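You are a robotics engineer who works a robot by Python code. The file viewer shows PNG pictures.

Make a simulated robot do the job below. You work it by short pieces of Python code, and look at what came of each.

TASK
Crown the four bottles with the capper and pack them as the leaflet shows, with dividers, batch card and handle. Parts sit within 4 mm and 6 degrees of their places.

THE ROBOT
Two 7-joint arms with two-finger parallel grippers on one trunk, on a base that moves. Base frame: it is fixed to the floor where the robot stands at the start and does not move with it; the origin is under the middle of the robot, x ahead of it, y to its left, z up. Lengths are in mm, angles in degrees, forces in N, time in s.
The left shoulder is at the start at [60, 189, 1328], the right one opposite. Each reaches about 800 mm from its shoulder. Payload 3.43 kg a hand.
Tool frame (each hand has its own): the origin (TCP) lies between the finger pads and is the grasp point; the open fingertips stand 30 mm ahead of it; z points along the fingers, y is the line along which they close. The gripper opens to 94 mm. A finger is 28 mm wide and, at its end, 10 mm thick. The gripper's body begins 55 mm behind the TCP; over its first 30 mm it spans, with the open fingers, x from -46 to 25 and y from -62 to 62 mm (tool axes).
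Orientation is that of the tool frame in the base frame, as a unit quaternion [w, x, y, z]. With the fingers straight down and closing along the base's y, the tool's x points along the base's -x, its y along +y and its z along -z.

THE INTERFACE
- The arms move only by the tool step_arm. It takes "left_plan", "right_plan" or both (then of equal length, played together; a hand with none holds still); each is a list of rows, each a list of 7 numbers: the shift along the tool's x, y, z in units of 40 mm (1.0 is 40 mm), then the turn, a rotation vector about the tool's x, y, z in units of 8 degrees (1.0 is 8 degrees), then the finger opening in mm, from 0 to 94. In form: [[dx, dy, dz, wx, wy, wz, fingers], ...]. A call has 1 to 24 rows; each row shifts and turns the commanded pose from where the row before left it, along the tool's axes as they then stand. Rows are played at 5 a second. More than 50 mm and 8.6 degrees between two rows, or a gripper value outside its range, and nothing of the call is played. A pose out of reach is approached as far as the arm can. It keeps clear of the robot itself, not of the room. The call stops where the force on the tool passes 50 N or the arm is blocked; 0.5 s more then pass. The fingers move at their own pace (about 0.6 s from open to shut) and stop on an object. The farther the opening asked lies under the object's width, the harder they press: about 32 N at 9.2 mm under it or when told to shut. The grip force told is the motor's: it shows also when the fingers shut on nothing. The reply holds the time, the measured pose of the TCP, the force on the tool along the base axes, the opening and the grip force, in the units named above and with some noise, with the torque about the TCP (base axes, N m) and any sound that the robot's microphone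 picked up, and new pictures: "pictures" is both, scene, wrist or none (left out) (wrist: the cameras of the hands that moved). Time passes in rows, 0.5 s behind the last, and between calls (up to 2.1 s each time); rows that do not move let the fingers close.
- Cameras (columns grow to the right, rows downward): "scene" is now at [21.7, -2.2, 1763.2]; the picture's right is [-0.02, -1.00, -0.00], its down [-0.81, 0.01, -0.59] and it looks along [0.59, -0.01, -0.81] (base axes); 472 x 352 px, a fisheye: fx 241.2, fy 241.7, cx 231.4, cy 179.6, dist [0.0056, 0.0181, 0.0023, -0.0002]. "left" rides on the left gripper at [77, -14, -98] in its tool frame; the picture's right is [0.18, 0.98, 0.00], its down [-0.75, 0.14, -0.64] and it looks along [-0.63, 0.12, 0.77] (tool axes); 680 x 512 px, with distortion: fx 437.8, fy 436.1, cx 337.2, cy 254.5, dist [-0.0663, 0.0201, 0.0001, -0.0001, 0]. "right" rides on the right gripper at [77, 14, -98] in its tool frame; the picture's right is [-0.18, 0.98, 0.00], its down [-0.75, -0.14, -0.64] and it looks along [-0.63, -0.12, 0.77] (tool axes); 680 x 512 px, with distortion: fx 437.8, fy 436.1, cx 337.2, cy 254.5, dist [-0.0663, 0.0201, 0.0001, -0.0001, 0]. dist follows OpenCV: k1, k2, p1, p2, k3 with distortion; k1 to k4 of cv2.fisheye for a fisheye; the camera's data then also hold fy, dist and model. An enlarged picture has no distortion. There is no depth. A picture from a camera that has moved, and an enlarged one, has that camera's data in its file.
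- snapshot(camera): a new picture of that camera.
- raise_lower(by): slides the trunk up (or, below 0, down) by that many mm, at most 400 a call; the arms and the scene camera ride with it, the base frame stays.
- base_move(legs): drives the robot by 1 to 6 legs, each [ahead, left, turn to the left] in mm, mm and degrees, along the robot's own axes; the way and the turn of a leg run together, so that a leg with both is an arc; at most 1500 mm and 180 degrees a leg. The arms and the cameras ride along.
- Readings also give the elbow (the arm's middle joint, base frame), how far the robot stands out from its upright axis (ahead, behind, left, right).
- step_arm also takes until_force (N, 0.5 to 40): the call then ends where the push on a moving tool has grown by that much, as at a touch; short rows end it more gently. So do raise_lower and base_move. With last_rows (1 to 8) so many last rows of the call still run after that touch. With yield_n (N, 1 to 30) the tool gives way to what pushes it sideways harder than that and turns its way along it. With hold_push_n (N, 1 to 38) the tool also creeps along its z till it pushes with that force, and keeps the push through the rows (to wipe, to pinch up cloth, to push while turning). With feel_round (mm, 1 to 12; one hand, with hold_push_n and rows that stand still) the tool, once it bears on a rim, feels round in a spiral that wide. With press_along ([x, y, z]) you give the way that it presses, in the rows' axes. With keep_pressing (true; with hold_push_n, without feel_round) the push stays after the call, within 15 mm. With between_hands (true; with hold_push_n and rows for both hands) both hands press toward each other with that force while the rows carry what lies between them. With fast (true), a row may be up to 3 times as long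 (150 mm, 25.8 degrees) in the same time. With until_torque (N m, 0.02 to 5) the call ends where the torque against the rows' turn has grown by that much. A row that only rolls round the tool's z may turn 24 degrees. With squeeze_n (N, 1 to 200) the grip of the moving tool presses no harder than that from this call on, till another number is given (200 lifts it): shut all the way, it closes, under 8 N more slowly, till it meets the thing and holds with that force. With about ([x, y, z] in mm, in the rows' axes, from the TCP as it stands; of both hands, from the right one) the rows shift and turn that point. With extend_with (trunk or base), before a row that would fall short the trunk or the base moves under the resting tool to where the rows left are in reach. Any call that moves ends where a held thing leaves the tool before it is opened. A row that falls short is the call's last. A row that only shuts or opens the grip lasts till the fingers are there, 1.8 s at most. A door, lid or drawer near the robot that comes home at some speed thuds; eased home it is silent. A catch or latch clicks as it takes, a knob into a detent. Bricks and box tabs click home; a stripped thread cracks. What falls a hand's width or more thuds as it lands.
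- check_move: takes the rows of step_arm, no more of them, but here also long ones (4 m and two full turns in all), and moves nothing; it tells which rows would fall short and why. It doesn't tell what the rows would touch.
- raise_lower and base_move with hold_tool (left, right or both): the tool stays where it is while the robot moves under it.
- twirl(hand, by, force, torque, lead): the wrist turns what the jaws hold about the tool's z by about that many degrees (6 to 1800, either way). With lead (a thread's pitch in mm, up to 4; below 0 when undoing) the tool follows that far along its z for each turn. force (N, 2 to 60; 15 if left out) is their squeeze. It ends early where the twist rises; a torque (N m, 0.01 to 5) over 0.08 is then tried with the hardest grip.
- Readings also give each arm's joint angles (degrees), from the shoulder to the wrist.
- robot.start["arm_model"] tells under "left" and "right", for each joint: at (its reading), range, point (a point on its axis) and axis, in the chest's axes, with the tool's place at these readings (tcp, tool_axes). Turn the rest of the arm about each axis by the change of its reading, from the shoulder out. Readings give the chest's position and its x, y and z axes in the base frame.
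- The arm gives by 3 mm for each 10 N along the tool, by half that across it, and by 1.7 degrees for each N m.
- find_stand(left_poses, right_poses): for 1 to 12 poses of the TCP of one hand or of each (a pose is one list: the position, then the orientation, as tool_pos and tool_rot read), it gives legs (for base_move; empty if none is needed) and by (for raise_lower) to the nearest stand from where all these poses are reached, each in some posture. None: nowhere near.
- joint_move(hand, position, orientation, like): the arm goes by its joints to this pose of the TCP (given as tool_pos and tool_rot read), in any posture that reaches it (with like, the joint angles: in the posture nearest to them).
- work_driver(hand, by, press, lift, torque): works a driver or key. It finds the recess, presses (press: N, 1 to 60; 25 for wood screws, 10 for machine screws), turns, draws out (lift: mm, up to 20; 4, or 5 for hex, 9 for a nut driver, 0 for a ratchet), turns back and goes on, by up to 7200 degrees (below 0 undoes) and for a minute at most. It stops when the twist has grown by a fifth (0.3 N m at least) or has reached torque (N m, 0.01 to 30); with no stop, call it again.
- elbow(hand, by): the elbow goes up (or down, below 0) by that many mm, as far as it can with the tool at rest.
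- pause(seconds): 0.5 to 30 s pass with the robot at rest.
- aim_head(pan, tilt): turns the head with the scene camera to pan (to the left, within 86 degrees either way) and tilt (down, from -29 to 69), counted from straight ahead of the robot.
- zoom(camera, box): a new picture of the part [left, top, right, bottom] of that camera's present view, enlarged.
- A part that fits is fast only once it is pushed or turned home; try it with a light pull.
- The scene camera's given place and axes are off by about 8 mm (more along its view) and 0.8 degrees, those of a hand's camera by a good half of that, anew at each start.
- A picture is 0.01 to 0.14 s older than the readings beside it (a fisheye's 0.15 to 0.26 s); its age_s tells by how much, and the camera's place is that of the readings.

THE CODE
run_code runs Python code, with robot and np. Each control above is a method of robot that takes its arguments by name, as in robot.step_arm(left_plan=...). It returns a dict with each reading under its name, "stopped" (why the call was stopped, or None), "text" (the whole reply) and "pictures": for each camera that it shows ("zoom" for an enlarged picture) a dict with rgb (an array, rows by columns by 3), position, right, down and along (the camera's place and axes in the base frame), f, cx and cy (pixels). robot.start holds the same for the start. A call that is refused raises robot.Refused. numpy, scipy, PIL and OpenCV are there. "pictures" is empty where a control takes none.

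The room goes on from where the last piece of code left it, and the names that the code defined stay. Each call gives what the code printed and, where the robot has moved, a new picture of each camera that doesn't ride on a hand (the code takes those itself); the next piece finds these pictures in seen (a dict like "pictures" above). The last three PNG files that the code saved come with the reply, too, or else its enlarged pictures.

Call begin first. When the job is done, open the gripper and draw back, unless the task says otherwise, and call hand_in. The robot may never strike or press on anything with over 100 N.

Request:
begin()

```text
The code runs in /workdir/runs/start0.
time: 0.0
left_tool_pos: [402.9, 99.3, 1192.6]
left_tool_rot: [-0.001, 0.0, 1.0, 0.0]
left_force: [-0.2, 0.4, -0.4]
left_torque: [-0.03, 0.02, -0.03]
left_gripper_width: 94.0
left_grasp_force: 0.0
left_joint angles: [-14.6, 20.2, 10.2, 113.7, 0.0, 35.9, 14.6]
left_elbow: [220.2, 146.1, 1593.7]
right_tool_pos: [332.0, -245.4, 1210.0]
right_tool_rot: [-0.001, -0.001, 1.0, -0.001]
right_force: [-1.0, -0.5, -0.3]
right_torque: [-0.01, 0.01, -0.01]
right_gripper_width: 94.1
right_grasp_force: 0.0
right_joint angles: [12.1, 3.9, 16.8, 126.0, 0.0, 33.3, -12.1]
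right_elbow: [159.5, -208.7, 1622.6]
trunk travel left (down, up): [-900.0, 90.0]
robot x, y, heading: [-0.2, -3.4, 0.1]
stands out: [452.0, 230.0, 268.0, 309.0]
chest position: [0.6, -0.6, 1326.9]
chest axes: [[1.0, 0.0, -0.0012], [0.0, 1.0, 0.0004], [0.0012, -0.0004, 1.0]]
head pan, tilt: [-1.0, 53.8]
at 0 s; pictures: scene
```

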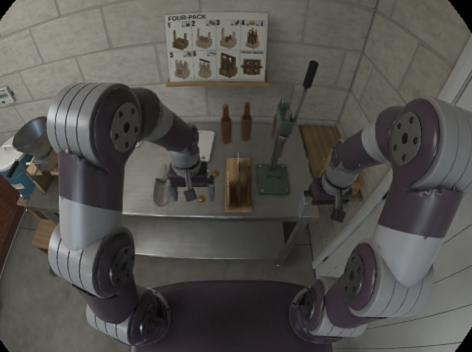

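```python
from PIL import Image
import cv2, os
print(robot.start.keys())
print(robot.start['arm_model'])
def save(p,name):
    Image.fromarray(p['rgb']).save(name)
r=robot.zoom(camera='scene',box=[160,5,276,92]); p=r['pictures']['zoom']; print(p['rgb'].shape,{k:v for k,v in p.items() if k!='rgb'}); save(p,'a.png')
r=robot.zoom(camera='scene',box=[140,90,330,230]); save(r['pictures']['zoom'],'b.png')
```

```text
dict_keys(['stopped', 'text', 'time', 'left_tool_pos', 'left_tool_rot', 'left_force', 'left_torque', 'left_gripper_width', 'left_grasp_force', 'left_joint angles', 'left_elbow', 'right_tool_pos', 'right_tool_rot', 'right_force', 'right_torque', 'right_gripper_width', 'right_grasp_force', 'right_joint angles', 'right_elbow', 'trunk travel left (down, up)', 'robot x, y, heading', 'stands out', 'chest position', 'chest axes', 'head pan, tilt', 'pictures', 'arm_model'])
{'left': {'at': [-14.62, 20.21, 10.17, 113.69, 0.01, 35.93, 14.59], 'range': [[-129.0, 129.0], [-18.0, 155.0], [-26.0, 95.0], [2.0, 147.0], [-164.0, 164.0], [-115.0, 55.0], [-172.0, 172.0]], 'point': [[58.5, 189.3, -99.6], [58.4, 189.4, 0.4], [111.3, 175.6, 149.5], [217.8, 147.8, 269.0], [294.2, 127.9, 219.4], [398.8, 100.6, 70.6], [398.9, 100.5, 0.6]], 'axis': [[-0.0012, 0.0004, 1.0], [0.2524, 0.9676, -0.0001], [0.2524, 0.9676, -0.0001], [0.2524, 0.9676, -0.0001], [-0.5688, 0.1484, 0.809], [0.2522, 0.9677, -0.0002], [-0.0012, 0.0006, 1.0]], 'slides': [False, False, False, False, False, False, False], 'tcp': [399.0, 100.5, -134.4], 'tool_axes': [[-1.0, 0.0002, -0.0012], [0.0002, 1.0, -0.0006], [0.0012, -0.0006, -1.0]]}, 'right': {'at': [12.06, 3.89, 16.8, 125.99, -0.01, 33.31, -12.06], 'range': [[-129.0, 129.0], [-18.0, 155.0], [-26.0, 95.0], [2.0, 147.0], [-164.0, 164.0], [-115.0, 55.0], [-172.0, 172.0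]], 'point': [[58.5, -188.3, -99.5], [58.4, -188.3, 0.5], [68.8, -190.5, 159.0], [155.2, -208.9, 295.3], [230.1, -225.0, 242.1], [329.1, -246.1, 88.6], [329.1, -246.2, 18.6]], 'axis': [[0.0012, -0.0004, -1.0], [0.209, 0.9779, -0.0001], [0.209, 0.9779, -0.0001], [0.209, 0.9779, -0.0001], [0.5381, -0.1151, -0.835], [0.2089, 0.9779, -0.0002], [0.0012, -0.0005, -1.0]], 'slides': [False, False, False, False, False, False, False], 'tcp': [329.3, -246.2, -116.4], 'tool_axes': [[-1.0, 0.0, -0.0012], [0.0, 1.0, -0.0005], [0.0012, -0.0005, -1.0]]}}
(472, 472, 3) {'position': array([  21.7,   -2.2, 1763.2]), 'right': array([-1.790e-02, -9.998e-01, -4.000e-04]), 'down': array([-0.807 ,  0.0147, -0.5903]), 'along': array([ 0.5902, -0.0103, -0.8072]), 'f': 791.9, 'cx': 292.8, 'cy': 743.4, 'age_s': 0.238}
at 0 s; pictures: a.png, b.png
```

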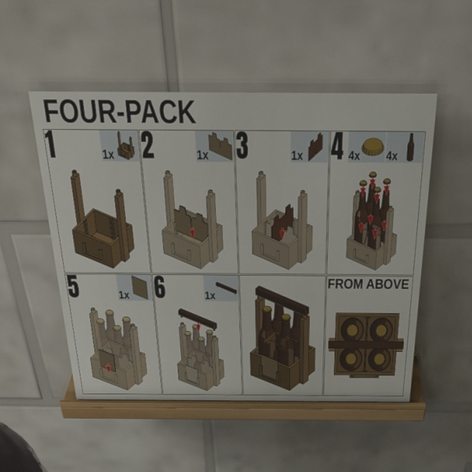

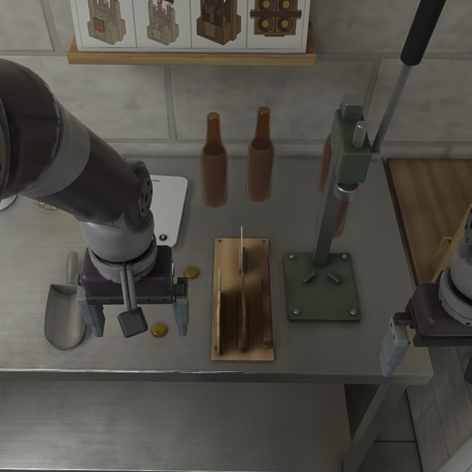

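```python
def zm(cam,box,name,scale=2):
    r=robot.zoom(camera=cam,box=list(box)); p=r['pictures']['zoom']
    im=Image.fromarray(p['rgb']); im=im.resize((int(im.width*scale),int(im.height*scale)),Image.LANCZOS); im.save(name); return p
zm('scene',[163,18,218,56],'a.png');zm('scene',[215,16,270,54],'b.png');zm('scene',[165,46,220,88],'c.png')
```

```text
at 0 s; pictures: a.png, b.png, c.png
```

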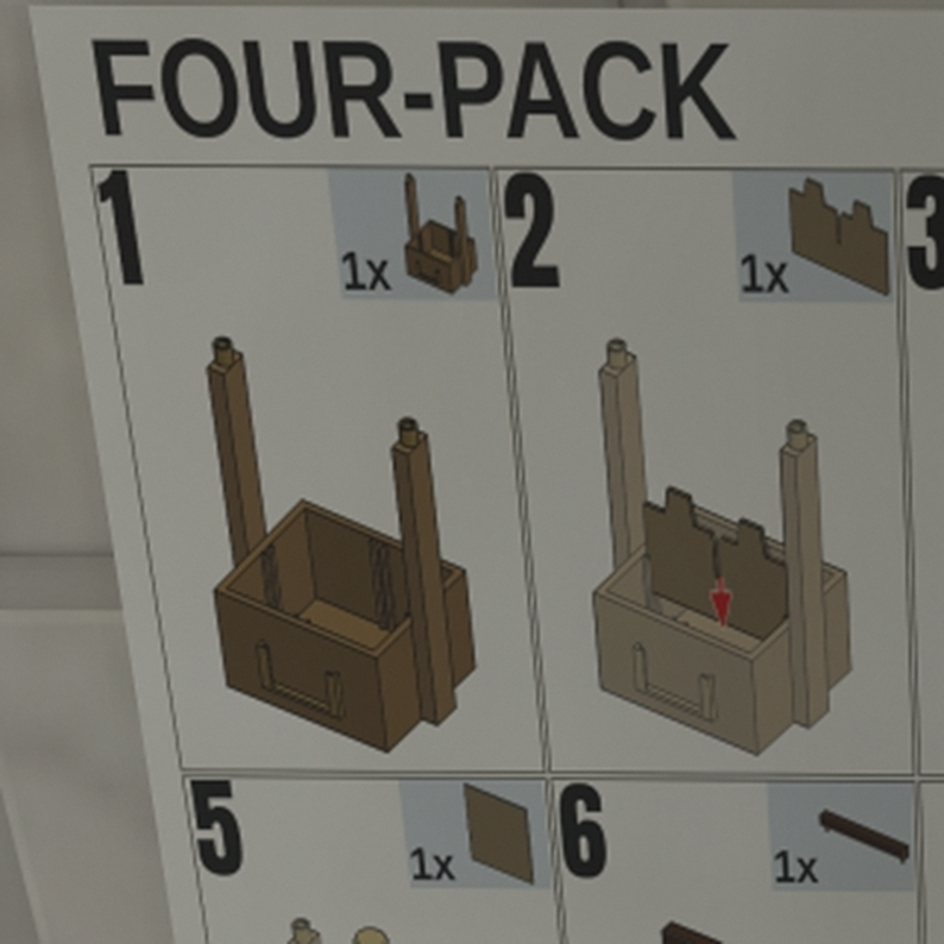

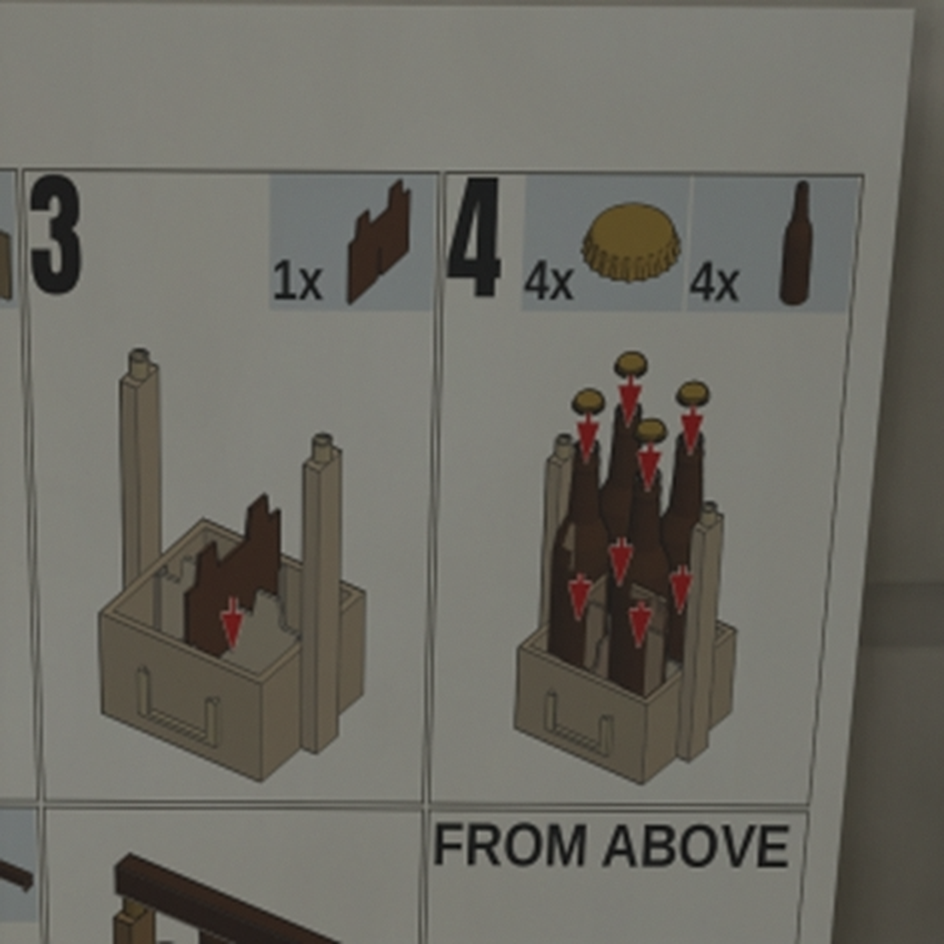

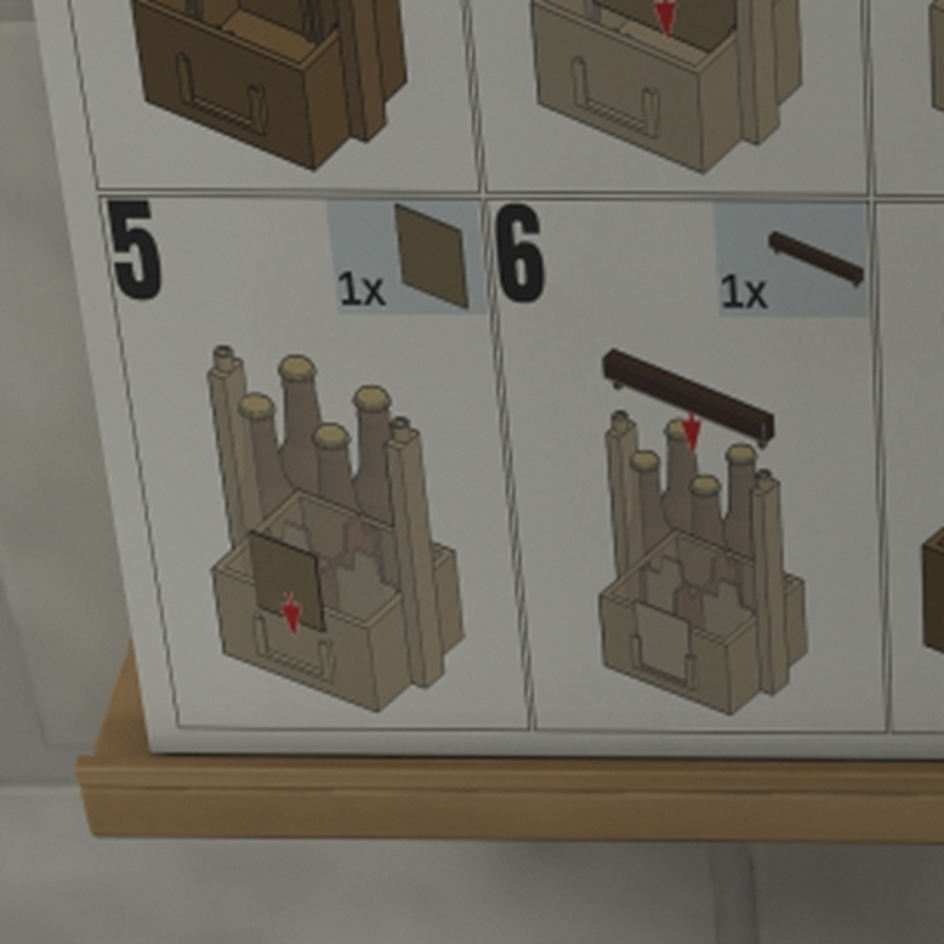

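```python
zm('scene',[215,46,270,88],'a.png')
r=robot.snapshot(camera='left'); save(r['pictures']['left'],'b.png')
r=robot.snapshot(camera='right'); save(r['pictures']['right'],'c.png')
print({k:v for k,v in r['pictures']['right'].items() if k!='rgb'})
```

```text
{'position': array([ 255.7, -233.2, 1307.1]), 'right': array([ 0.1839,  0.9829, -0.0013]), 'down': array([ 0.7537, -0.1401,  0.6421]), 'along': array([ 0.6309, -0.119 , -0.7667]), 'f': 437.8, 'cx': 337.2, 'cy': 254.5, 'fy': 436.1, 'dist': array([-0.0663,  0.0201,  0.0001, -0.0001,  0.    ]), 'model': 'radial', 'age_s': 0.032}
at 0 s; pictures: a.png, b.png, c.png
```

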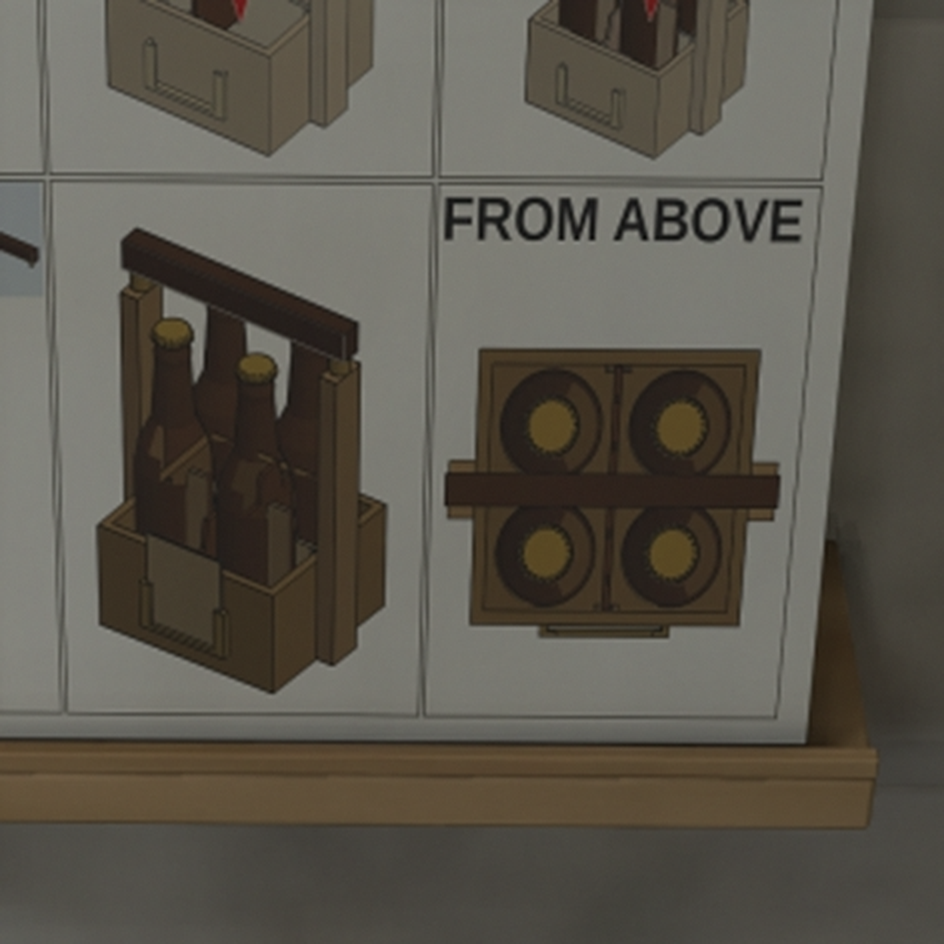

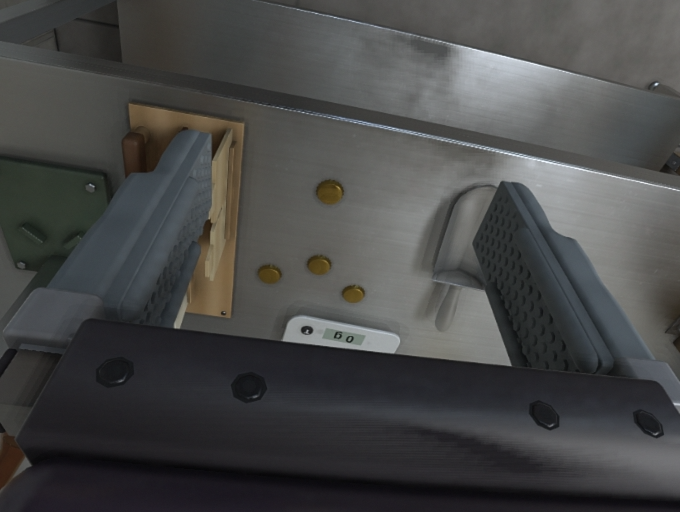

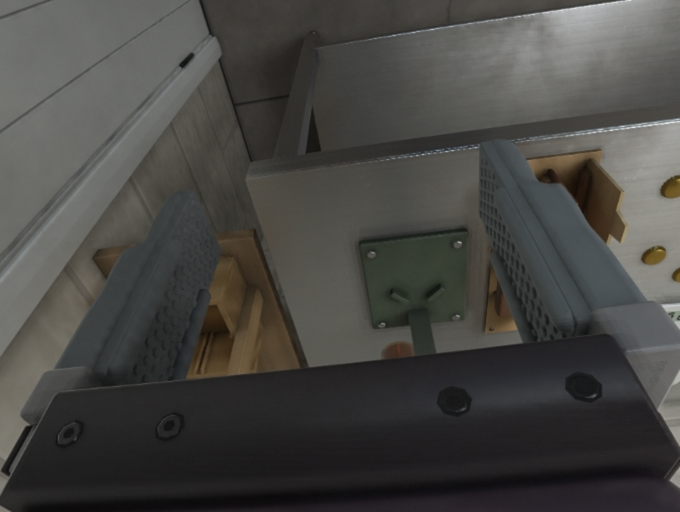

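```python
r=robot.aim_head(pan=-35,tilt=50); p=r['pictures']['scene']
Image.fromarray(p['rgb']).resize((944,704),Image.LANCZOS).save('a.png')
print({k:v for k,v in p.items() if k!='rgb'})
r=robot.aim_head(pan=40,tilt=50); p=r['pictures']['scene']
Image.fromarray(p['rgb']).resize((944,704),Image.LANCZOS).save('b.png')
r=robot.aim_head(pan=0,tilt=50); p=r['pictures']['scene']
print(r['text'])
```

```text
{'position': array([  10.7,  -48.8, 1768.7]), 'right': array([-5.735e-01, -8.192e-01,  3.000e-04]), 'down': array([-0.6276,  0.439 , -0.6429]), 'along': array([ 0.5266, -0.3689, -0.7659]), 'f': 241.2, 'cx': 231.4, 'cy': 179.6, 'fy': 241.7, 'dist': array([ 0.0056,  0.0181,  0.0023, -0.0002]), 'model': 'fisheye', 'age_s': 0.242}
time: 4.7
left_tool_pos: [402.8, 99.5, 1192.9]
left_tool_rot: [-0.001, 0.0, 1.0, 0.0]
left_force: [0.3, 0.2, -0.1]
left_torque: [0.0, 0.05, 0.01]
left_gripper_width: 94.0
left_grasp_force: 0.1
left_joint angles: [-14.6, 20.2, 10.1, 113.6, 0.0, 36.1, 14.6]
left_elbow: [220.2, 146.1, 1593.7]
right_tool_pos: [331.9, -245.2, 1210.3]
right_tool_rot: [-0.001, -0.001, 1.0, -0.001]
right_force: [-0.1, 0.0, -0.1]
right_torque: [-0.01, 0.02, -0.01]
right_gripper_width: 94.1
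right_grasp_force: 0.0
right_joint angles: [12.0, 3.9, 16.8, 126.0, 0.0, 33.4, -12.1]
right_elbow: [159.5, -208.7, 1622.6]
trunk travel left (down, up): [-900.0, 90.0]
robot x, y, heading: [-0.2, -3.4, 0.1]
stands out: [452.0, 230.0, 268.0, 309.0]
chest position: [0.6, -0.6, 1326.9]
chest axes: [[1.0, 0.0, -0.0012], [0.0, 1.0, 0.0004], [0.0012, -0.0004, 1.0]]
head pan, tilt: [0.2, 49.9]
at 5 s; pictures: scene, a.png, b.png
```

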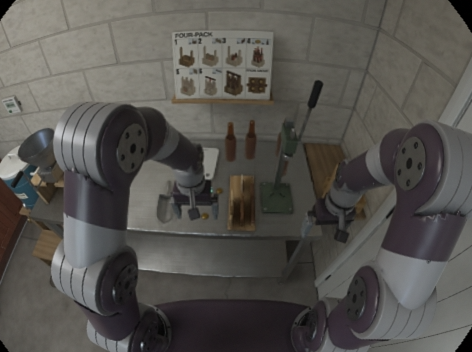

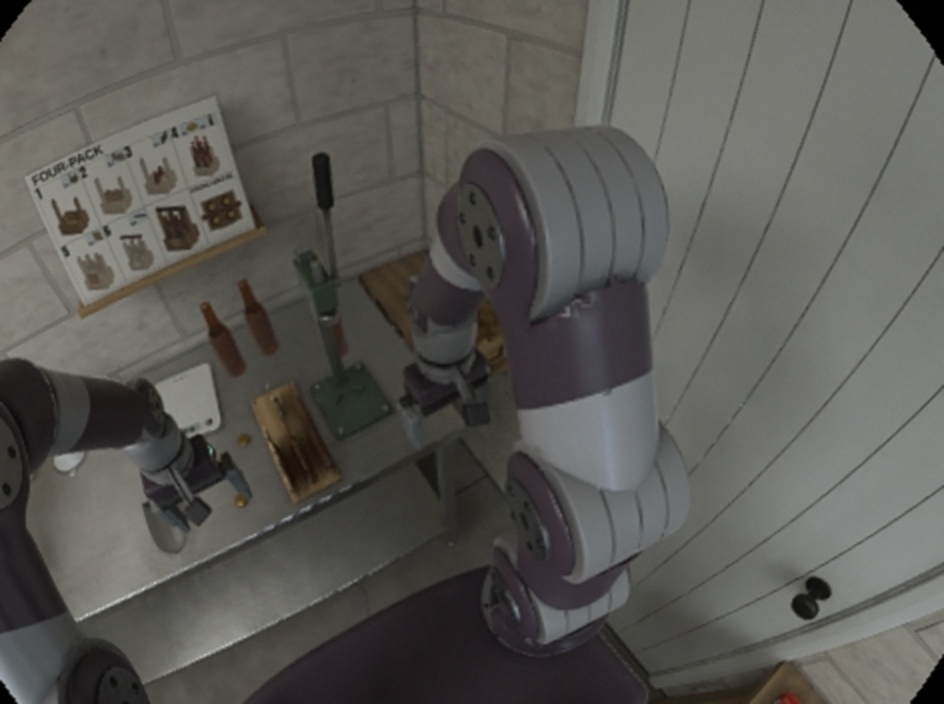

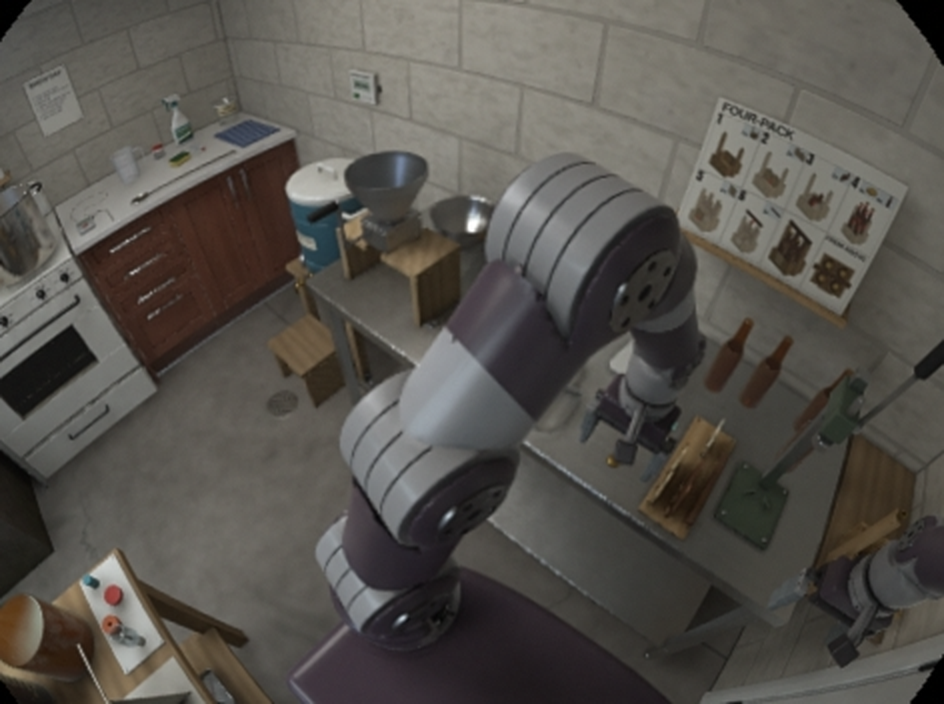

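```python
from scipy.spatial.transform import Rotation as Rot, Slerp
import json
np.set_printoptions(precision=1,suppress=True,linewidth=160)
def q2R(q): return Rot.from_quat([q[1],q[2],q[3],q[0]]).as_matrix()
def R2q(R):
    x,y,z,w=Rot.from_matrix(R).as_quat(); return [float(w),float(x),float(y),float(z)]
def ray(p,u,v):
    m=p.get('model'); fx=p['f']; fy=p.get('fy',fx)
    K=np.array([[fx,0,p['cx']],[0,fy,p['cy']],[0,0,1.]])
    pt=np.array([[[u,v]]],float)
    if m=='fisheye': n=cv2.fisheye.undistortPoints(pt,K,np.array(p['dist'],float))[0,0]
    elif m=='radial': n=cv2.undistortPoints(pt,K,np.array(p['dist'],float))[0,0]
    else: n=np.array([(u-p['cx'])/fx,(v-p['cy'])/fy])
    d=n[0]*np.array(p['right'])+n[1]*np.array(p['down'])+np.array(p['along'])
    return np.array(p['position'],float),d/np.linalg.norm(d)
def proj(p,X):
    X=np.atleast_2d(np.array(X,float))-p['position']
    C=np.stack([X@p['right'],X@p['down'],X@p['along']],1)
    m=p.get('model'); fx=p['f']; fy=p.get('fy',fx)
    K=np.array([[fx,0,p['cx']],[0,fy,p['cy']],[0,0,1.]])
    if m=='fisheye': o=cv2.fisheye.projectPoints(C[None],np.zeros(3),np.zeros(3),K,np.array(p['dist'],float))[0][0]
    elif m=='radial': o=cv2.projectPoints(C,np.zeros(3),np.zeros(3),K,np.array(p['dist'],float))[0][:,0]
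    else: o=np.stack([C[:,0]/C[:,2]*fx+p['cx'],C[:,1]/C[:,2]*fy+p['cy']],1)
    return o
def onz(p,u,v,z):
    o,d=ray(p,u,v); return o+d*(z-o[2])/d[2]
def onplane(p,u,v,P,n):
    o,d=ray(p,u,v); n=np.array(n,float); return o+d*((np.array(P)-o)@n)/(d@n)
def tri(*obs):
    A=np.zeros((3,3));b=np.zeros(3);rs=[]
    for p,u,v in obs:
        o,d=ray(p,u,v);M=np.eye(3)-np.outer(d,d);A+=M;b+=M@o;rs.append((o,M))
    X=np.linalg.solve(A,b); return X,[round(float(np.linalg.norm(M@(X-o))),1) for o,M in rs]
def snap(cam): return robot.snapshot(camera=cam)['pictures'][cam]
def show(p,name,scale=1,box=None,grid=0,gamma=1.0,pts=None):
    a=p['rgb']
    if gamma!=1: a=(255*(a/255.)**gamma).astype(np.uint8)
    x0,y0=0,0
    if box is not None: x0,y0,x1,y1=box; a=a[y0:y1,x0:x1]
    a=cv2.resize(a,None,fx=scale,fy=scale,interpolation=cv2.INTER_CUBIC).copy()
    if grid:
        for x in range((x0//grid+1)*grid,x0+int(a.shape[1]/scale),grid):
            X=int((x-x0+.5)*scale); cv2.line(a,(X,0),(X,8),(0,255,255),1); cv2.putText(a,str(x),(X-10,20),0,0.35,(0,255,255),1)
            for y in range((y0//grid+1)*grid,y0+int(a.shape[0]/scale),grid):
                cv2.circle(a,(X,int((y-y0+.5)*scale)),1,(0,255,255),-1)
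        for y in range((y0//grid+1)*grid,y0+int(a.shape[0]/scale),grid):
            Y=int((y-y0+.5)*scale); cv2.line(a,(0,Y),(8,Y),(0,255,255),1); cv2.putText(a,str(y),(10,Y+4),0,0.35,(0,255,255),1)
    if pts is not None:
        for u,v in proj(p,pts):
            if abs(u)<5000 and abs(v)<5000: cv2.drawMarker(a,(int(round((u-x0+.5)*scale-.5)),int(round((v-y0+.5)*scale-.5))),(255,0,255),cv2.MARKER_CROSS,7,1)
    Image.fromarray(a).save(name)
def Z(cam,box): return robot.zoom(camera=cam,box=[int(b) for b in box])['pictures']['zoom']
S0=snap('scene'); L0=snap('left'); R0=snap('right')
SZ=Z('scene',[170,100,330,260]); show(SZ,'a.png',2,grid=50,gamma=.8)
```

```text
at 5 s; pictures: a.png
```

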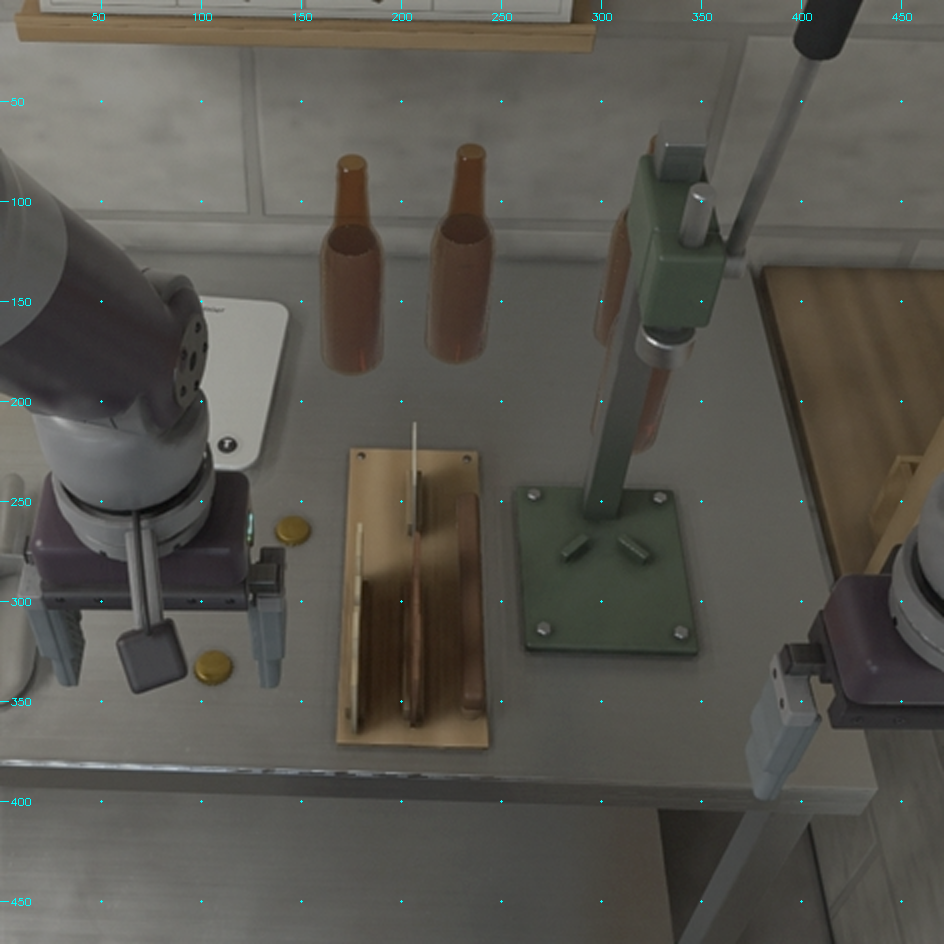

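```python
print(tri((SZ,106.5,333),(L0,329.5,191)))
print(tri((SZ,146.5,264.5),(L0,269.5,273)))
print('bolts',tri((SZ,272,314),(R0,457.5,243.5)),tri((SZ,340.5,316),(R0,371.5,254)),tri((SZ,267,247),(R0,456,317)),tri((SZ,330,248.5),(R0,381.5,325)))
print(tri((L0,329.5,191),(R0,674,187)))
print(tri((L0,269.5,273),(R0,654,255)))
```

```text
(array([709.6, 143.3, 651.7]), [2.2, 2.2])
(array([741.8,  62.3, 837.2]), [5.6, 5.6])
bolts (array([ 596.3, -150.6,  898.6]), [3.7, 3.7]) (array([ 578. , -252.7,  919.2]), [2.6, 2.6]) (array([ 730.9, -153.9,  898.6]), [1.9, 1.9]) (array([ 717.6, -257.9,  909.4]), [0.4, 0.4])
(array([593.1, 124. , 854.1]), [3.0, 3.0])
(array([643.6,  71.1, 933.6]), [9.8, 9.8])
at 5 s; pictures: none, as the robot has not moved
```

```python
for uv in [(250,160),(235,105),(222,60),(205,10)]: print('floor/wall',onz(R0,*uv,0))
print('table corner',onz(R0,247,175,890),onz(R0,309,368,890),onz(R0,680,120,890), onz(SZ,437,394,890),onz(SZ,375,131,890), onz(SZ,0,381,890))
for uv in [(176,172),(228,167),(312,160),(317,212)]: print('bottle base',onz(SZ,*uv,890))
for uv in [(169,371),(244,373),(175,225),(239,226)]: print('rack',onz(SZ,*uv,895))
ST={}
def upd(r):
    global ST
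    ST=r; return r
def pose(h,r=None):
    r=r or ST; return np.array(r[h+'_tool_pos'],float),q2R(r[h+'_tool_rot'])
def state():
    return upd(robot.pause(seconds=0.5))
def brief(r,hs=('left','right')):
    s='t=%.0f stop=%s'%(r['time'],r['stopped'])
    for h in hs:
        s+='\n %s p=%s z=%s y=%s F=%s T=%s w=%.1f g=%.1f'%(h,np.array(r[h+'_tool_pos']),np.array2string(q2R(r[h+'_tool_rot'])[:,2],precision=3),np.array2string(q2R(r[h+'_tool_rot'])[:,1],precision=3),np.array(r[h+'_force']),np.array2string(np.array(r[h+'_torque']),precision=2),r[h+'_gripper_width'],r[h+'_grasp_force'])
    known=set(robot.start.keys())
    for k in r:
        if k not in known: s+='\n %s: %s'%(k,r[k])
    print(s)
GR={'left':94.,'right':94.}
def mkrows(p0,R0_,p1,R1,g,step=30.,ang=7.):
    rv=Rot.from_matrix(R0_.T@R1).as_rotvec(); a=np.degrees(np.linalg.norm(rv))
    n=max(1,int(np.ceil(max(np.linalg.norm(p1-p0)/step,a/ang)-1e-6)))
    rows=[];R=R0_.copy();dR=Rot.from_rotvec(rv/n).as_matrix()
    for i in range(n):
        d=R.T@((p1-p0)/n); rows.append([*map(float,d/40),*map(float,np.degrees(rv/n)/8),float(g)]); R=R@dR
    return rows
def play(h,rows,**kw):
    r=None
    for i in range(0,len(rows),24):
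        r=upd(robot.step_arm(**{h+'_plan':rows[i:i+24]},**kw))
        if r['stopped']: break
    return r
def move(h,p=None,R=None,g=None,step=30.,ang=7.,d=None,fix=0,quiet=False,**kw):
    p0,R0_=pose(h)
    if g is not None: GR[h]=g
    if d is not None: p=p0+np.array(d,float)
    p=p0 if p is None else np.array(p,float); R=R0_ if R is None else R
    r=play(h,mkrows(p0,R0_,p,R,GR[h],step,ang),**kw)
    for i in range(fix):
        if r['stopped']: break
        p0,R0_=pose(h)
        if np.linalg.norm(p0-p)<0.4 and np.degrees(Rot.from_matrix(R0_.T@R).magnitude())<0.25: break
        r=play(h,mkrows(p0,R0_,p,R,GR[h],step,ang))
    if not quiet or r['stopped']: brief(r,(h,))
    return r
def chk(h,*ws):
    p0,R0_=pose(h);rows=[]
    for p,R in ws:
        p=np.array(p,float); rows+=mkrows(p0,R0_,p,R,GR[h],150,30); p0,R0_=p,R
    r=robot.check_move(**{h+'_plan':rows}); print(len(rows),r['text']); return r
def ori(z,x):
    z=np.array(z,float);z/=np.linalg.norm(z);x=np.array(x,float);x=x-z*(x@z);x/=np.linalg.norm(x)
    return np.stack([x,np.cross(z,x),z],1)
def Rz(a): return Rot.from_euler('z',a,degrees=True).as_matrix()
def Ry(a): return Rot.from_euler('y',a,degrees=True).as_matrix()
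def Rx(a): return Rot.from_euler('x',a,degrees=True).as_matrix()
DOWN=ori([0,0,-1],[-1,0,0])
def O(yaw=0,pitch=0):
    # yaw to the left; pitch 0 = straight down, 90 = fingers level pointing ahead (camera below at 90)
    return Rz(yaw)@Ry(-pitch)@DOWN
brief(state())
print(O(0,90))
```

```text
floor/wall [ 873.8 -644.1    0. ]
floor/wall [ 685.2 -632.3    0. ]
floor/wall [ 550.4 -626.3    0. ]
floor/wall [ 416.1 -627.2    0. ]
table corner [ 469.8 -373.   890. ] [ 823.2 -385.6  890. ] [486.   78.6 890. ] [ 459.4 -379.6  890. ] [1041. -401.  890.] [478.7 265.1 890. ]
bottle base [921.1   5.1 890. ]
bottle base [935.1 -95.7 890. ]
bottle base [ 955.1 -261.1  890. ]
bottle base [ 818.1 -252.3  890. ]
rack [493.2  13.8 895. ]
rack [490.1 -98.1 895. ]
rack [781.8   6.3 895. ]
rack [ 779.7 -107.6  895. ]
t=5 stop=None
 left p=[ 402.8   99.4 1192.9] z=[-0.002  0.    -1.   ] y=[0. 1. 0.] F=[ 0.1 -0.1  0.3] T=[ 0.01  0.02 -0.01] w=94.0 g=0.1
 right p=[ 331.9 -245.2 1210.3] z=[-0.002 -0.002 -1.   ] y=[-0.002  1.    -0.002] F=[ 1.  -0.5  0.2] T=[ 0.    0.02 -0.03] w=94.1 g=0.1
 left_mean force: [0.05, 0.1, -0.09]
 right_mean force: [-0.49, -0.25, -0.01]
[[-0.  0.  1.]
 [ 0.  1.  0.]
 [-1.  0. -0.]]
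at 5 s; pictures: scene
```

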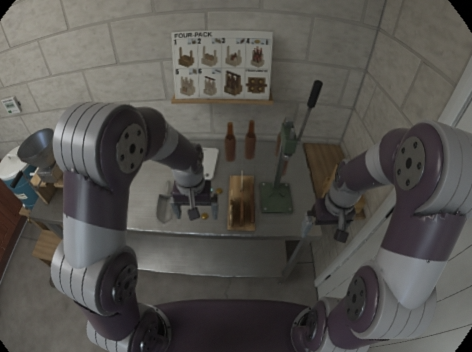

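```python
chk('left',([400,150,1250],O(-40,35)))
chk('right',([380,-380,1210],O(-10,10)))
```

```text
2 every row is in reach
1 every row is in reach
at 5 s; pictures: scene
```

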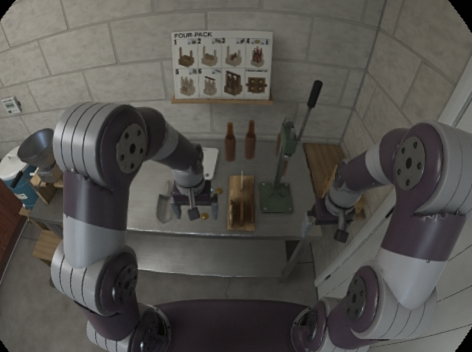

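```python
move('left',[400,150,1250],O(-40,35))
move('right',[380,-380,1210],O(-10,10))
L1=snap('left');R1=snap('right')
def showr(p,name,scale=1.5,gamma=.8,**kw):
    show(p,name,scale,gamma=gamma,**kw)
show(L1,'a.png',1.5,grid=50,gamma=.8);show(R1,'b.png',1.5,grid=50,gamma=.8)
```

```text
t=8 stop=None
 left p=[ 396.5  148.7 1250.9] z=[ 0.436 -0.369 -0.821] y=[ 0.644  0.765 -0.001] F=[-0.1  0.6 -0.9] T=[-0.01  0.    0.02] w=94.0 g=0.0
 left joints allow a turn about the tool's z of: [70.0, -290.0]
t=10 stop=None
 right p=[ 378.3 -380.7 1210.5] z=[ 0.168 -0.029 -0.985] y=[0.178 0.984 0.001] F=[-0.4 -0.2  0.6] T=[0.01 0.01 0.01] w=94.1 g=0.2
 right joints allow a turn about the tool's z of: [200.0, -140.0]
at 10 s; pictures: scene, a.png, b.png
```

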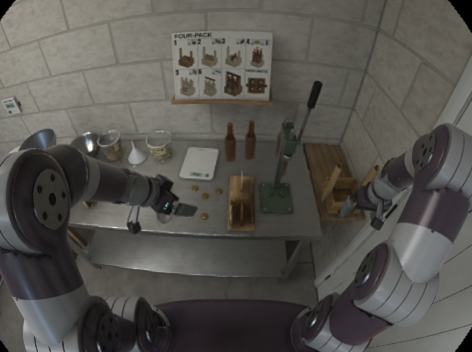

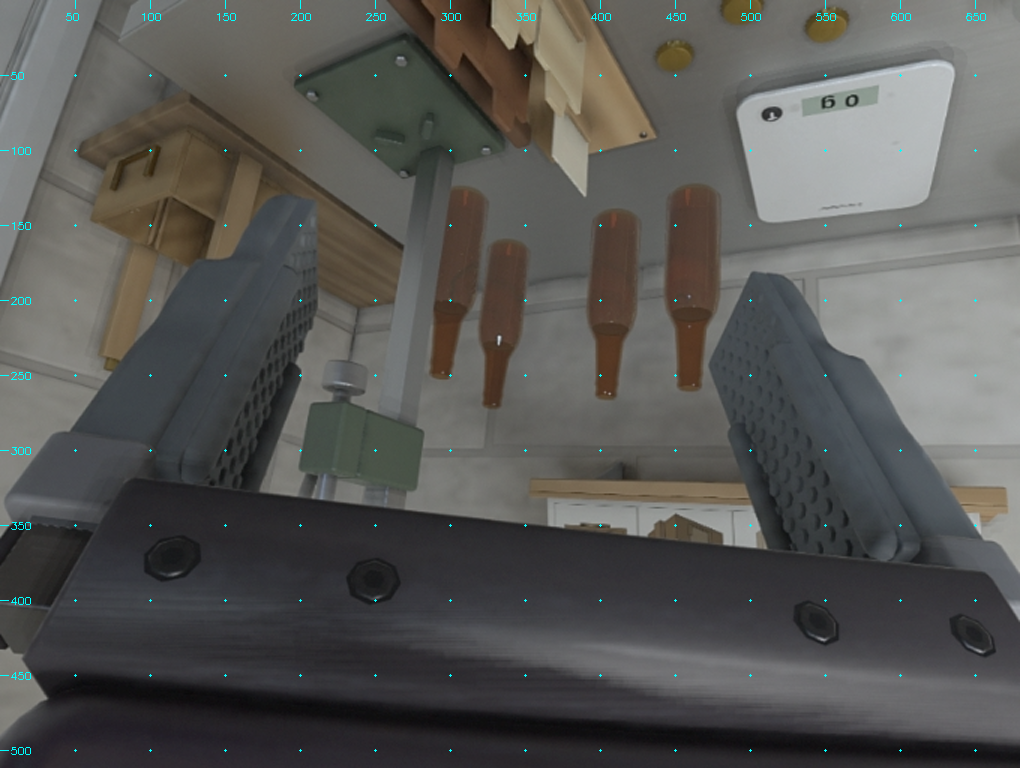

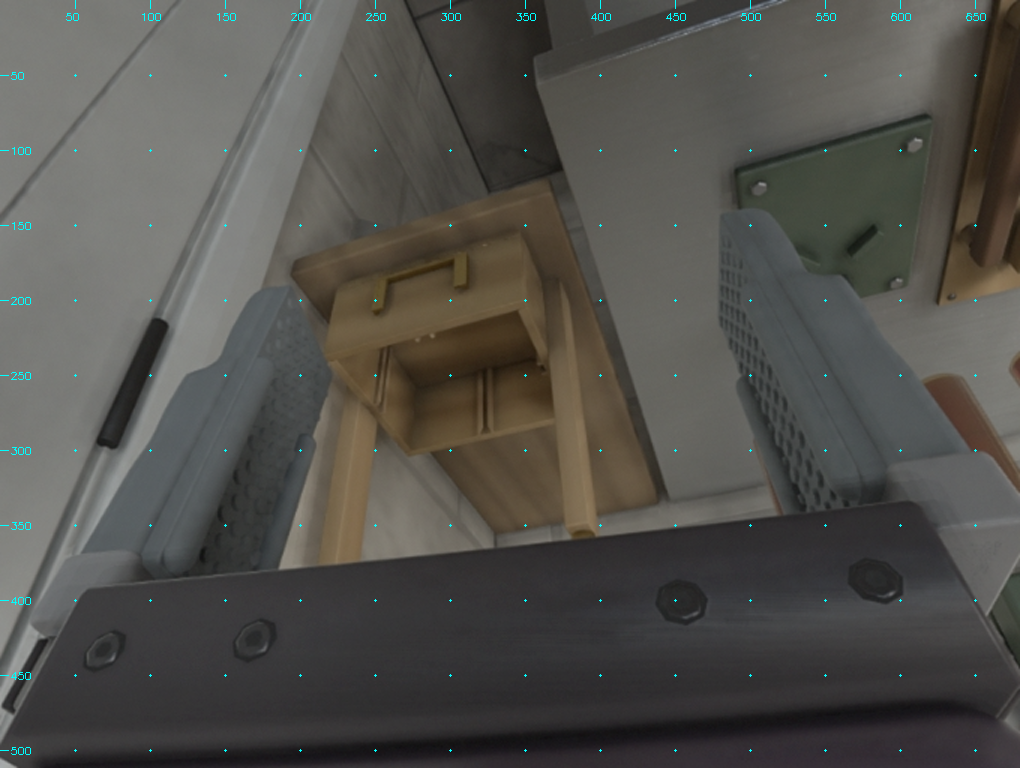

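```python
S1=Z('scene',[255,70,395,240]); show(S1,'a.png',2,grid=50,gamma=.8)
S1b=Z('scene',[175,110,305,240]); show(S1b,'b.png',2,grid=50,gamma=.8)
print('bolts',tri((L1,267.5,40.5),(R1,609,96),(R0,457.5,243.5)),tri((L1,208,64),(R1,506,125),(R0,371.5,254)),tri((L1,324,100.5),(R1,597,188),(R0,456,317)),tri((L1,269,115.5),(R0,381.5,325)))
print('caps',tri((L1,449,36),(L0,269.5,273),(R0,654,255)),tri((L1,551,16),(L0,353,293.5)))
print(ST['text'])
```

```text
bolts (array([ 624.3, -146.1,  873. ]), [1.6, 0.3, 1.5]) (array([ 621.8, -256.6,  873.1]), [2.3, 0.5, 1.8]) (array([ 766.1, -148.9,  872.1]), [1.3, 0.6, 1.3]) (array([ 765.3, -260.7,  870.9]), [1.6, 1.6])
caps (array([658.9,  79.3, 921.4]), [8.4, 11.6, 12.4]) (array([730.7, 181.4, 872.6]), [0.2, 0.2])
time: 10.1
left_tool_pos: [396.7, 148.8, 1250.8]
left_tool_rot: [0.28, 0.326, 0.897, -0.103]
left_force: [0.5, 0.0, -0.6]
left_torque: [-0.02, 0.0, 0.0]
left_gripper_width: 94.0
left_grasp_force: 0.0
left_joint angles: [8.4, -11.8, 35.1, 120.9, 68.0, 27.5, -108.2]
left_elbow: [122.6, 199.3, 1617.5]
right_tool_pos: [378.3, -380.7, 1210.5]
right_tool_rot: [0.085, 0.089, 0.992, -0.007]
right_force: [-0.4, -0.2, 0.6]
right_torque: [0.01, 0.01, 0.01]
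right_gripper_width: 94.1
right_grasp_force: 0.2
right_joint angles: [33.2, 13.4, 16.2, 112.5, 8.1, 29.1, -29.7]
right_elbow: [181.9, -266.8, 1607.1]
right joints allow a turn about the tool's z of: [200.0, -140.0]
trunk travel left (down, up): [-900.0, 90.0]
robot x, y, heading: [-0.2, -3.4, 0.1]
stands out: [455.0, 230.0, 279.0, 444.0]
chest position: [1.2, 0.0, 1329.7]
chest axes: [[1.0, 0.0, -0.0009], [0.0, 1.0, 0.0006], [0.0009, -0.0006, 1.0]]
head pan, tilt: [0.1, 49.9]
at 10 s; pictures: a.png, b.png
```

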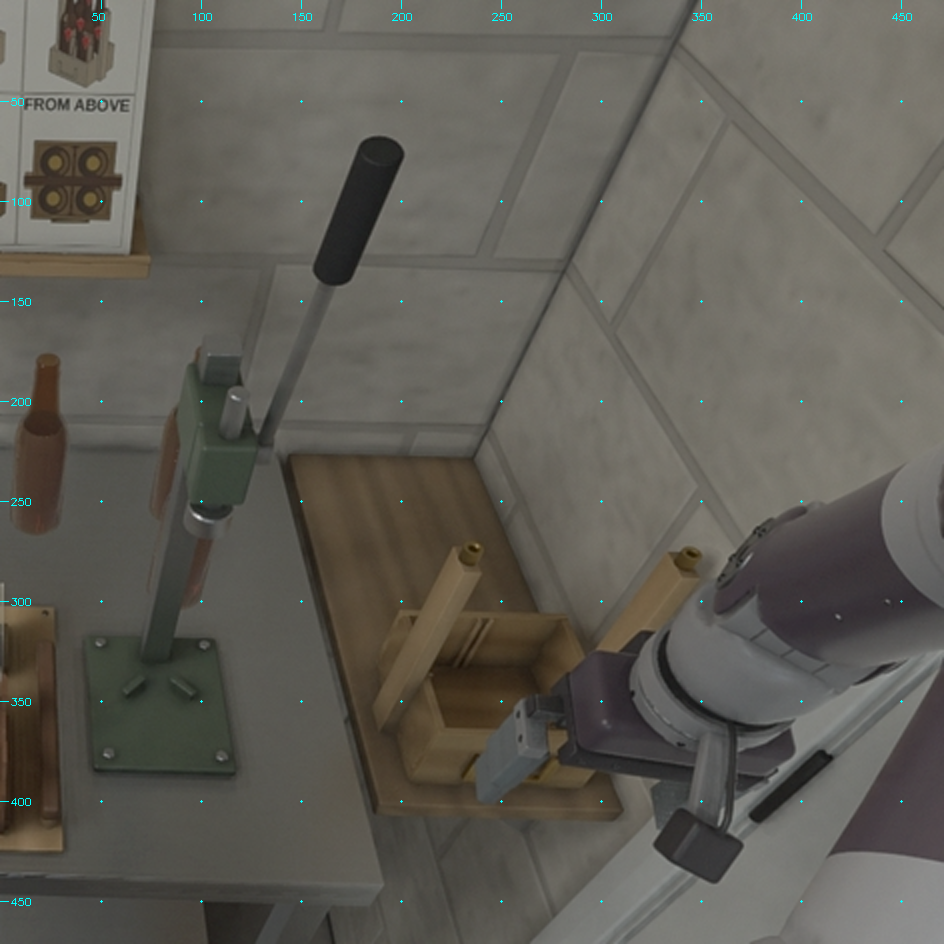

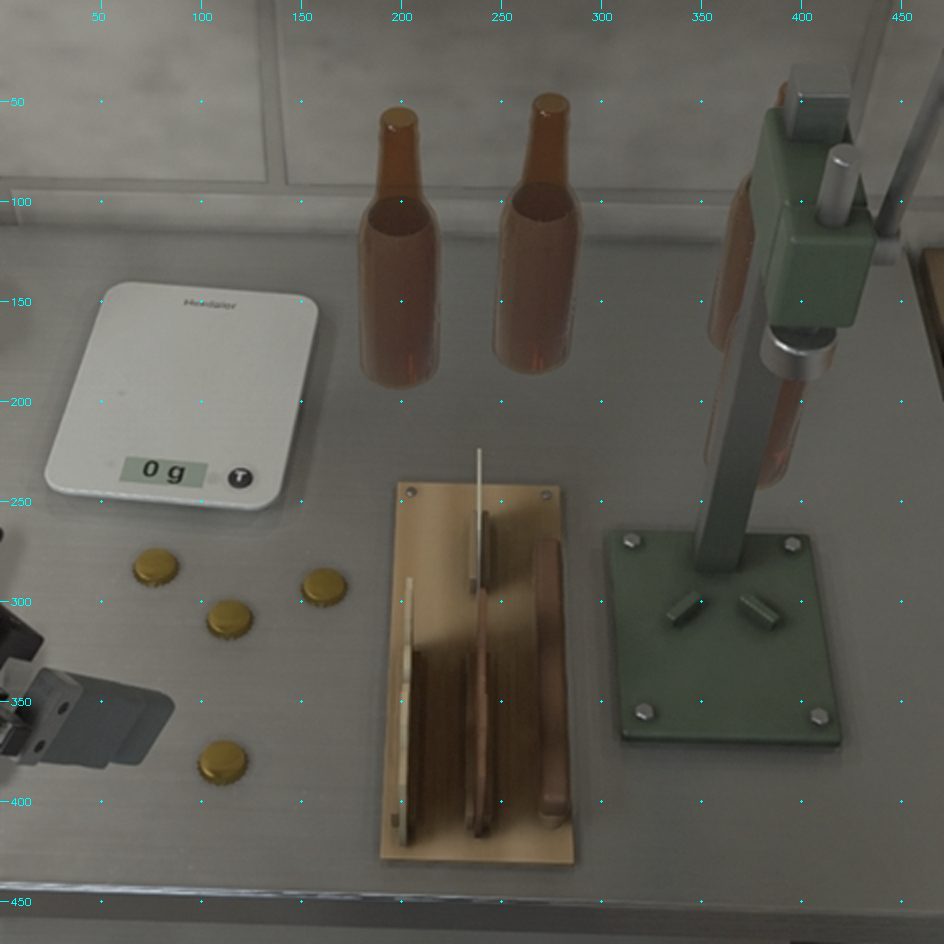

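```python
print('front top left corner of box',tri((R1,351,202),(L1,115,131),(S1,219,366)))
print('front top right',tri((R1,218,239),(L1,60,146)))
print('shelf corner L',tri((R1,367,128),(S1,187,404)),'R',tri((R1,197,182),(S1,312,404),(L1,53,103)))
print('post L top',tri((S1,235.5,274),(R1,388,356)))
print('bottle tops',tri((L1,459,257),(S1b,199,58)),tri((L1,404,264),(S1b,275,51)))
for uv in [(461,130),(409,145),(338,165),(312,130)]: print('base',onz(L1,*uv,860))
print('bell bottom',tri((L1,229.5,245),(S1b,398,178)))
print('V',tri((L1,285,85),(R1,575,160),(S1b,341,303)))
for uv in [(77.5,282.5),(114.5,308.5),(162,292.5),(111.5,380)]: print('cap',onz(S1b,*uv,866))
for y in (-250,-260,-270):
  print('lever',y,onplane(S1,190,76,[0,y,0],[0,1,0]),onplane(S1,167,135,[0,y,0],[0,1,0]),onplane(S1,131,228,[0,y,0],[0,1,0]))
```

```text
front top left corner of box (array([ 601.2, -443.1,  944.3]), [3.9, 11.8, 14.6])
front top right (array([ 602.2, -604.8,  943.3]), [1.7, 1.7])
shelf corner L (array([ 554.7, -401.4,  876.9]), [8.9, 8.9]) R (array([ 574.6, -646.1,  850.4]), [8.8, 15.9, 10.3])
post L top (array([ 661.6, -435.9, 1106.1]), [5.7, 5.7])
bottle tops (array([ 956.6,   10.8, 1080.3]), [4.3, 4.3]) (array([ 973.6,  -92.4, 1081.4]), [6.1, 6.1])
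base [942.9  16.1 860. ]
base [958.7 -85.9 860. ]
base [ 982.3 -254.7  860. ]
base [ 848.4 -229.4  860. ]
bell bottom (array([ 678.4, -209.7, 1131.6]), [6.3, 6.3])
V (array([ 700.4, -181. ,  875. ]), [6.8, 1.4, 8.1])
cap [732.7 175.5 866. ]
cap [688.3 121.1 866. ]
cap [715.6  57.9 866. ]
cap [576.5 116.9 866. ]
lever -250 [ 644.  -250.  1464.9] [ 659.4 -250.  1377.4] [ 692.  -250.  1187.1]
lever -260 [ 668.9 -260.  1452.6] [ 684.9 -260.  1361.6] [ 718.7 -260.  1163.7]
lever -270 [ 693.7 -270.  1440.3] [ 710.3 -270.  1345.8] [ 745.5 -270.  1140.2]
at 10 s; pictures: none, as the robot has not moved
```

```python
move('right',[330,-300,1210],O(0,0),quiet=True)
move('left',[400,300,1200],O(0,0),quiet=True)
chk('left',([400,300,1200],O(90,0)),([400,300,1200],O(170,0)))
chk('left',([400,300,1200],O(-90,0)),([400,300,1200],O(-140,0)))
print(ST['text'])
```

```text
7 every row is in reach
6 every row is in reach
time: 13.6
left_tool_pos: [400.2, 301.6, 1196.7]
left_tool_rot: [0.004, 0.0, 1.0, -0.003]
left_force: [-1.5, 0.4, 0.9]
left_torque: [0.02, 0.0, 0.02]
left_gripper_width: 94.0
left_grasp_force: 0.1
left_joint angles: [18.5, 20.5, 9.6, 113.2, 0.7, 36.2, -19.1]
left_elbow: [218.7, 240.4, 1596.7]
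right_tool_pos: [333.1, -299.1, 1210.6]
right_tool_rot: [0.004, 0.002, 1.0, -0.001]
right_force: [-0.5, 0.9, 0.3]
right_torque: [-0.02, 0.02, 0.03]
right_gripper_width: 94.1
right_grasp_force: 0.1
right_joint angles: [22.4, 5.7, 17.5, 122.8, 0.3, 33.5, -22.6]
right_elbow: [160.4, -229.9, 1623.7]
left joints allow a turn about the tool's z of: [150.0, -190.0]
trunk travel left (down, up): [-900.0, 90.0]
robot x, y, heading: [-0.2, -3.4, 0.1]
stands out: [450.0, 230.0, 364.0, 361.0]
chest position: [1.8, 0.3, 1330.5]
chest axes: [[1.0, 0.0, -0.0016], [0.0, 1.0, -0.0005], [0.0016, 0.0005, 1.0]]
head pan, tilt: [0.2, 49.9]
at 14 s; pictures: scene
```

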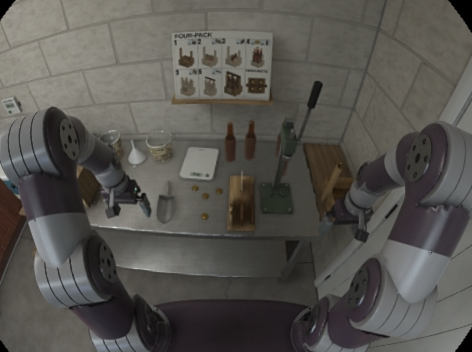

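```python
move('left',[400,300,1200],O(-125,0))
L2=snap('left');show(L2,'a.png',1.5,grid=50,gamma=.7)
```

```text
t=18 stop=None
 left p=[ 401.   299.9 1201.8] z=[-0.003  0.005 -1.   ] y=[ 0.82  -0.572 -0.005] F=[-0.1  0.9 -1. ] T=[0.   0.   0.03] w=94.0 g=0.0
 left joints allow a turn about the tool's z of: [30.0, -310.0]
at 18 s; pictures: scene, a.png
```

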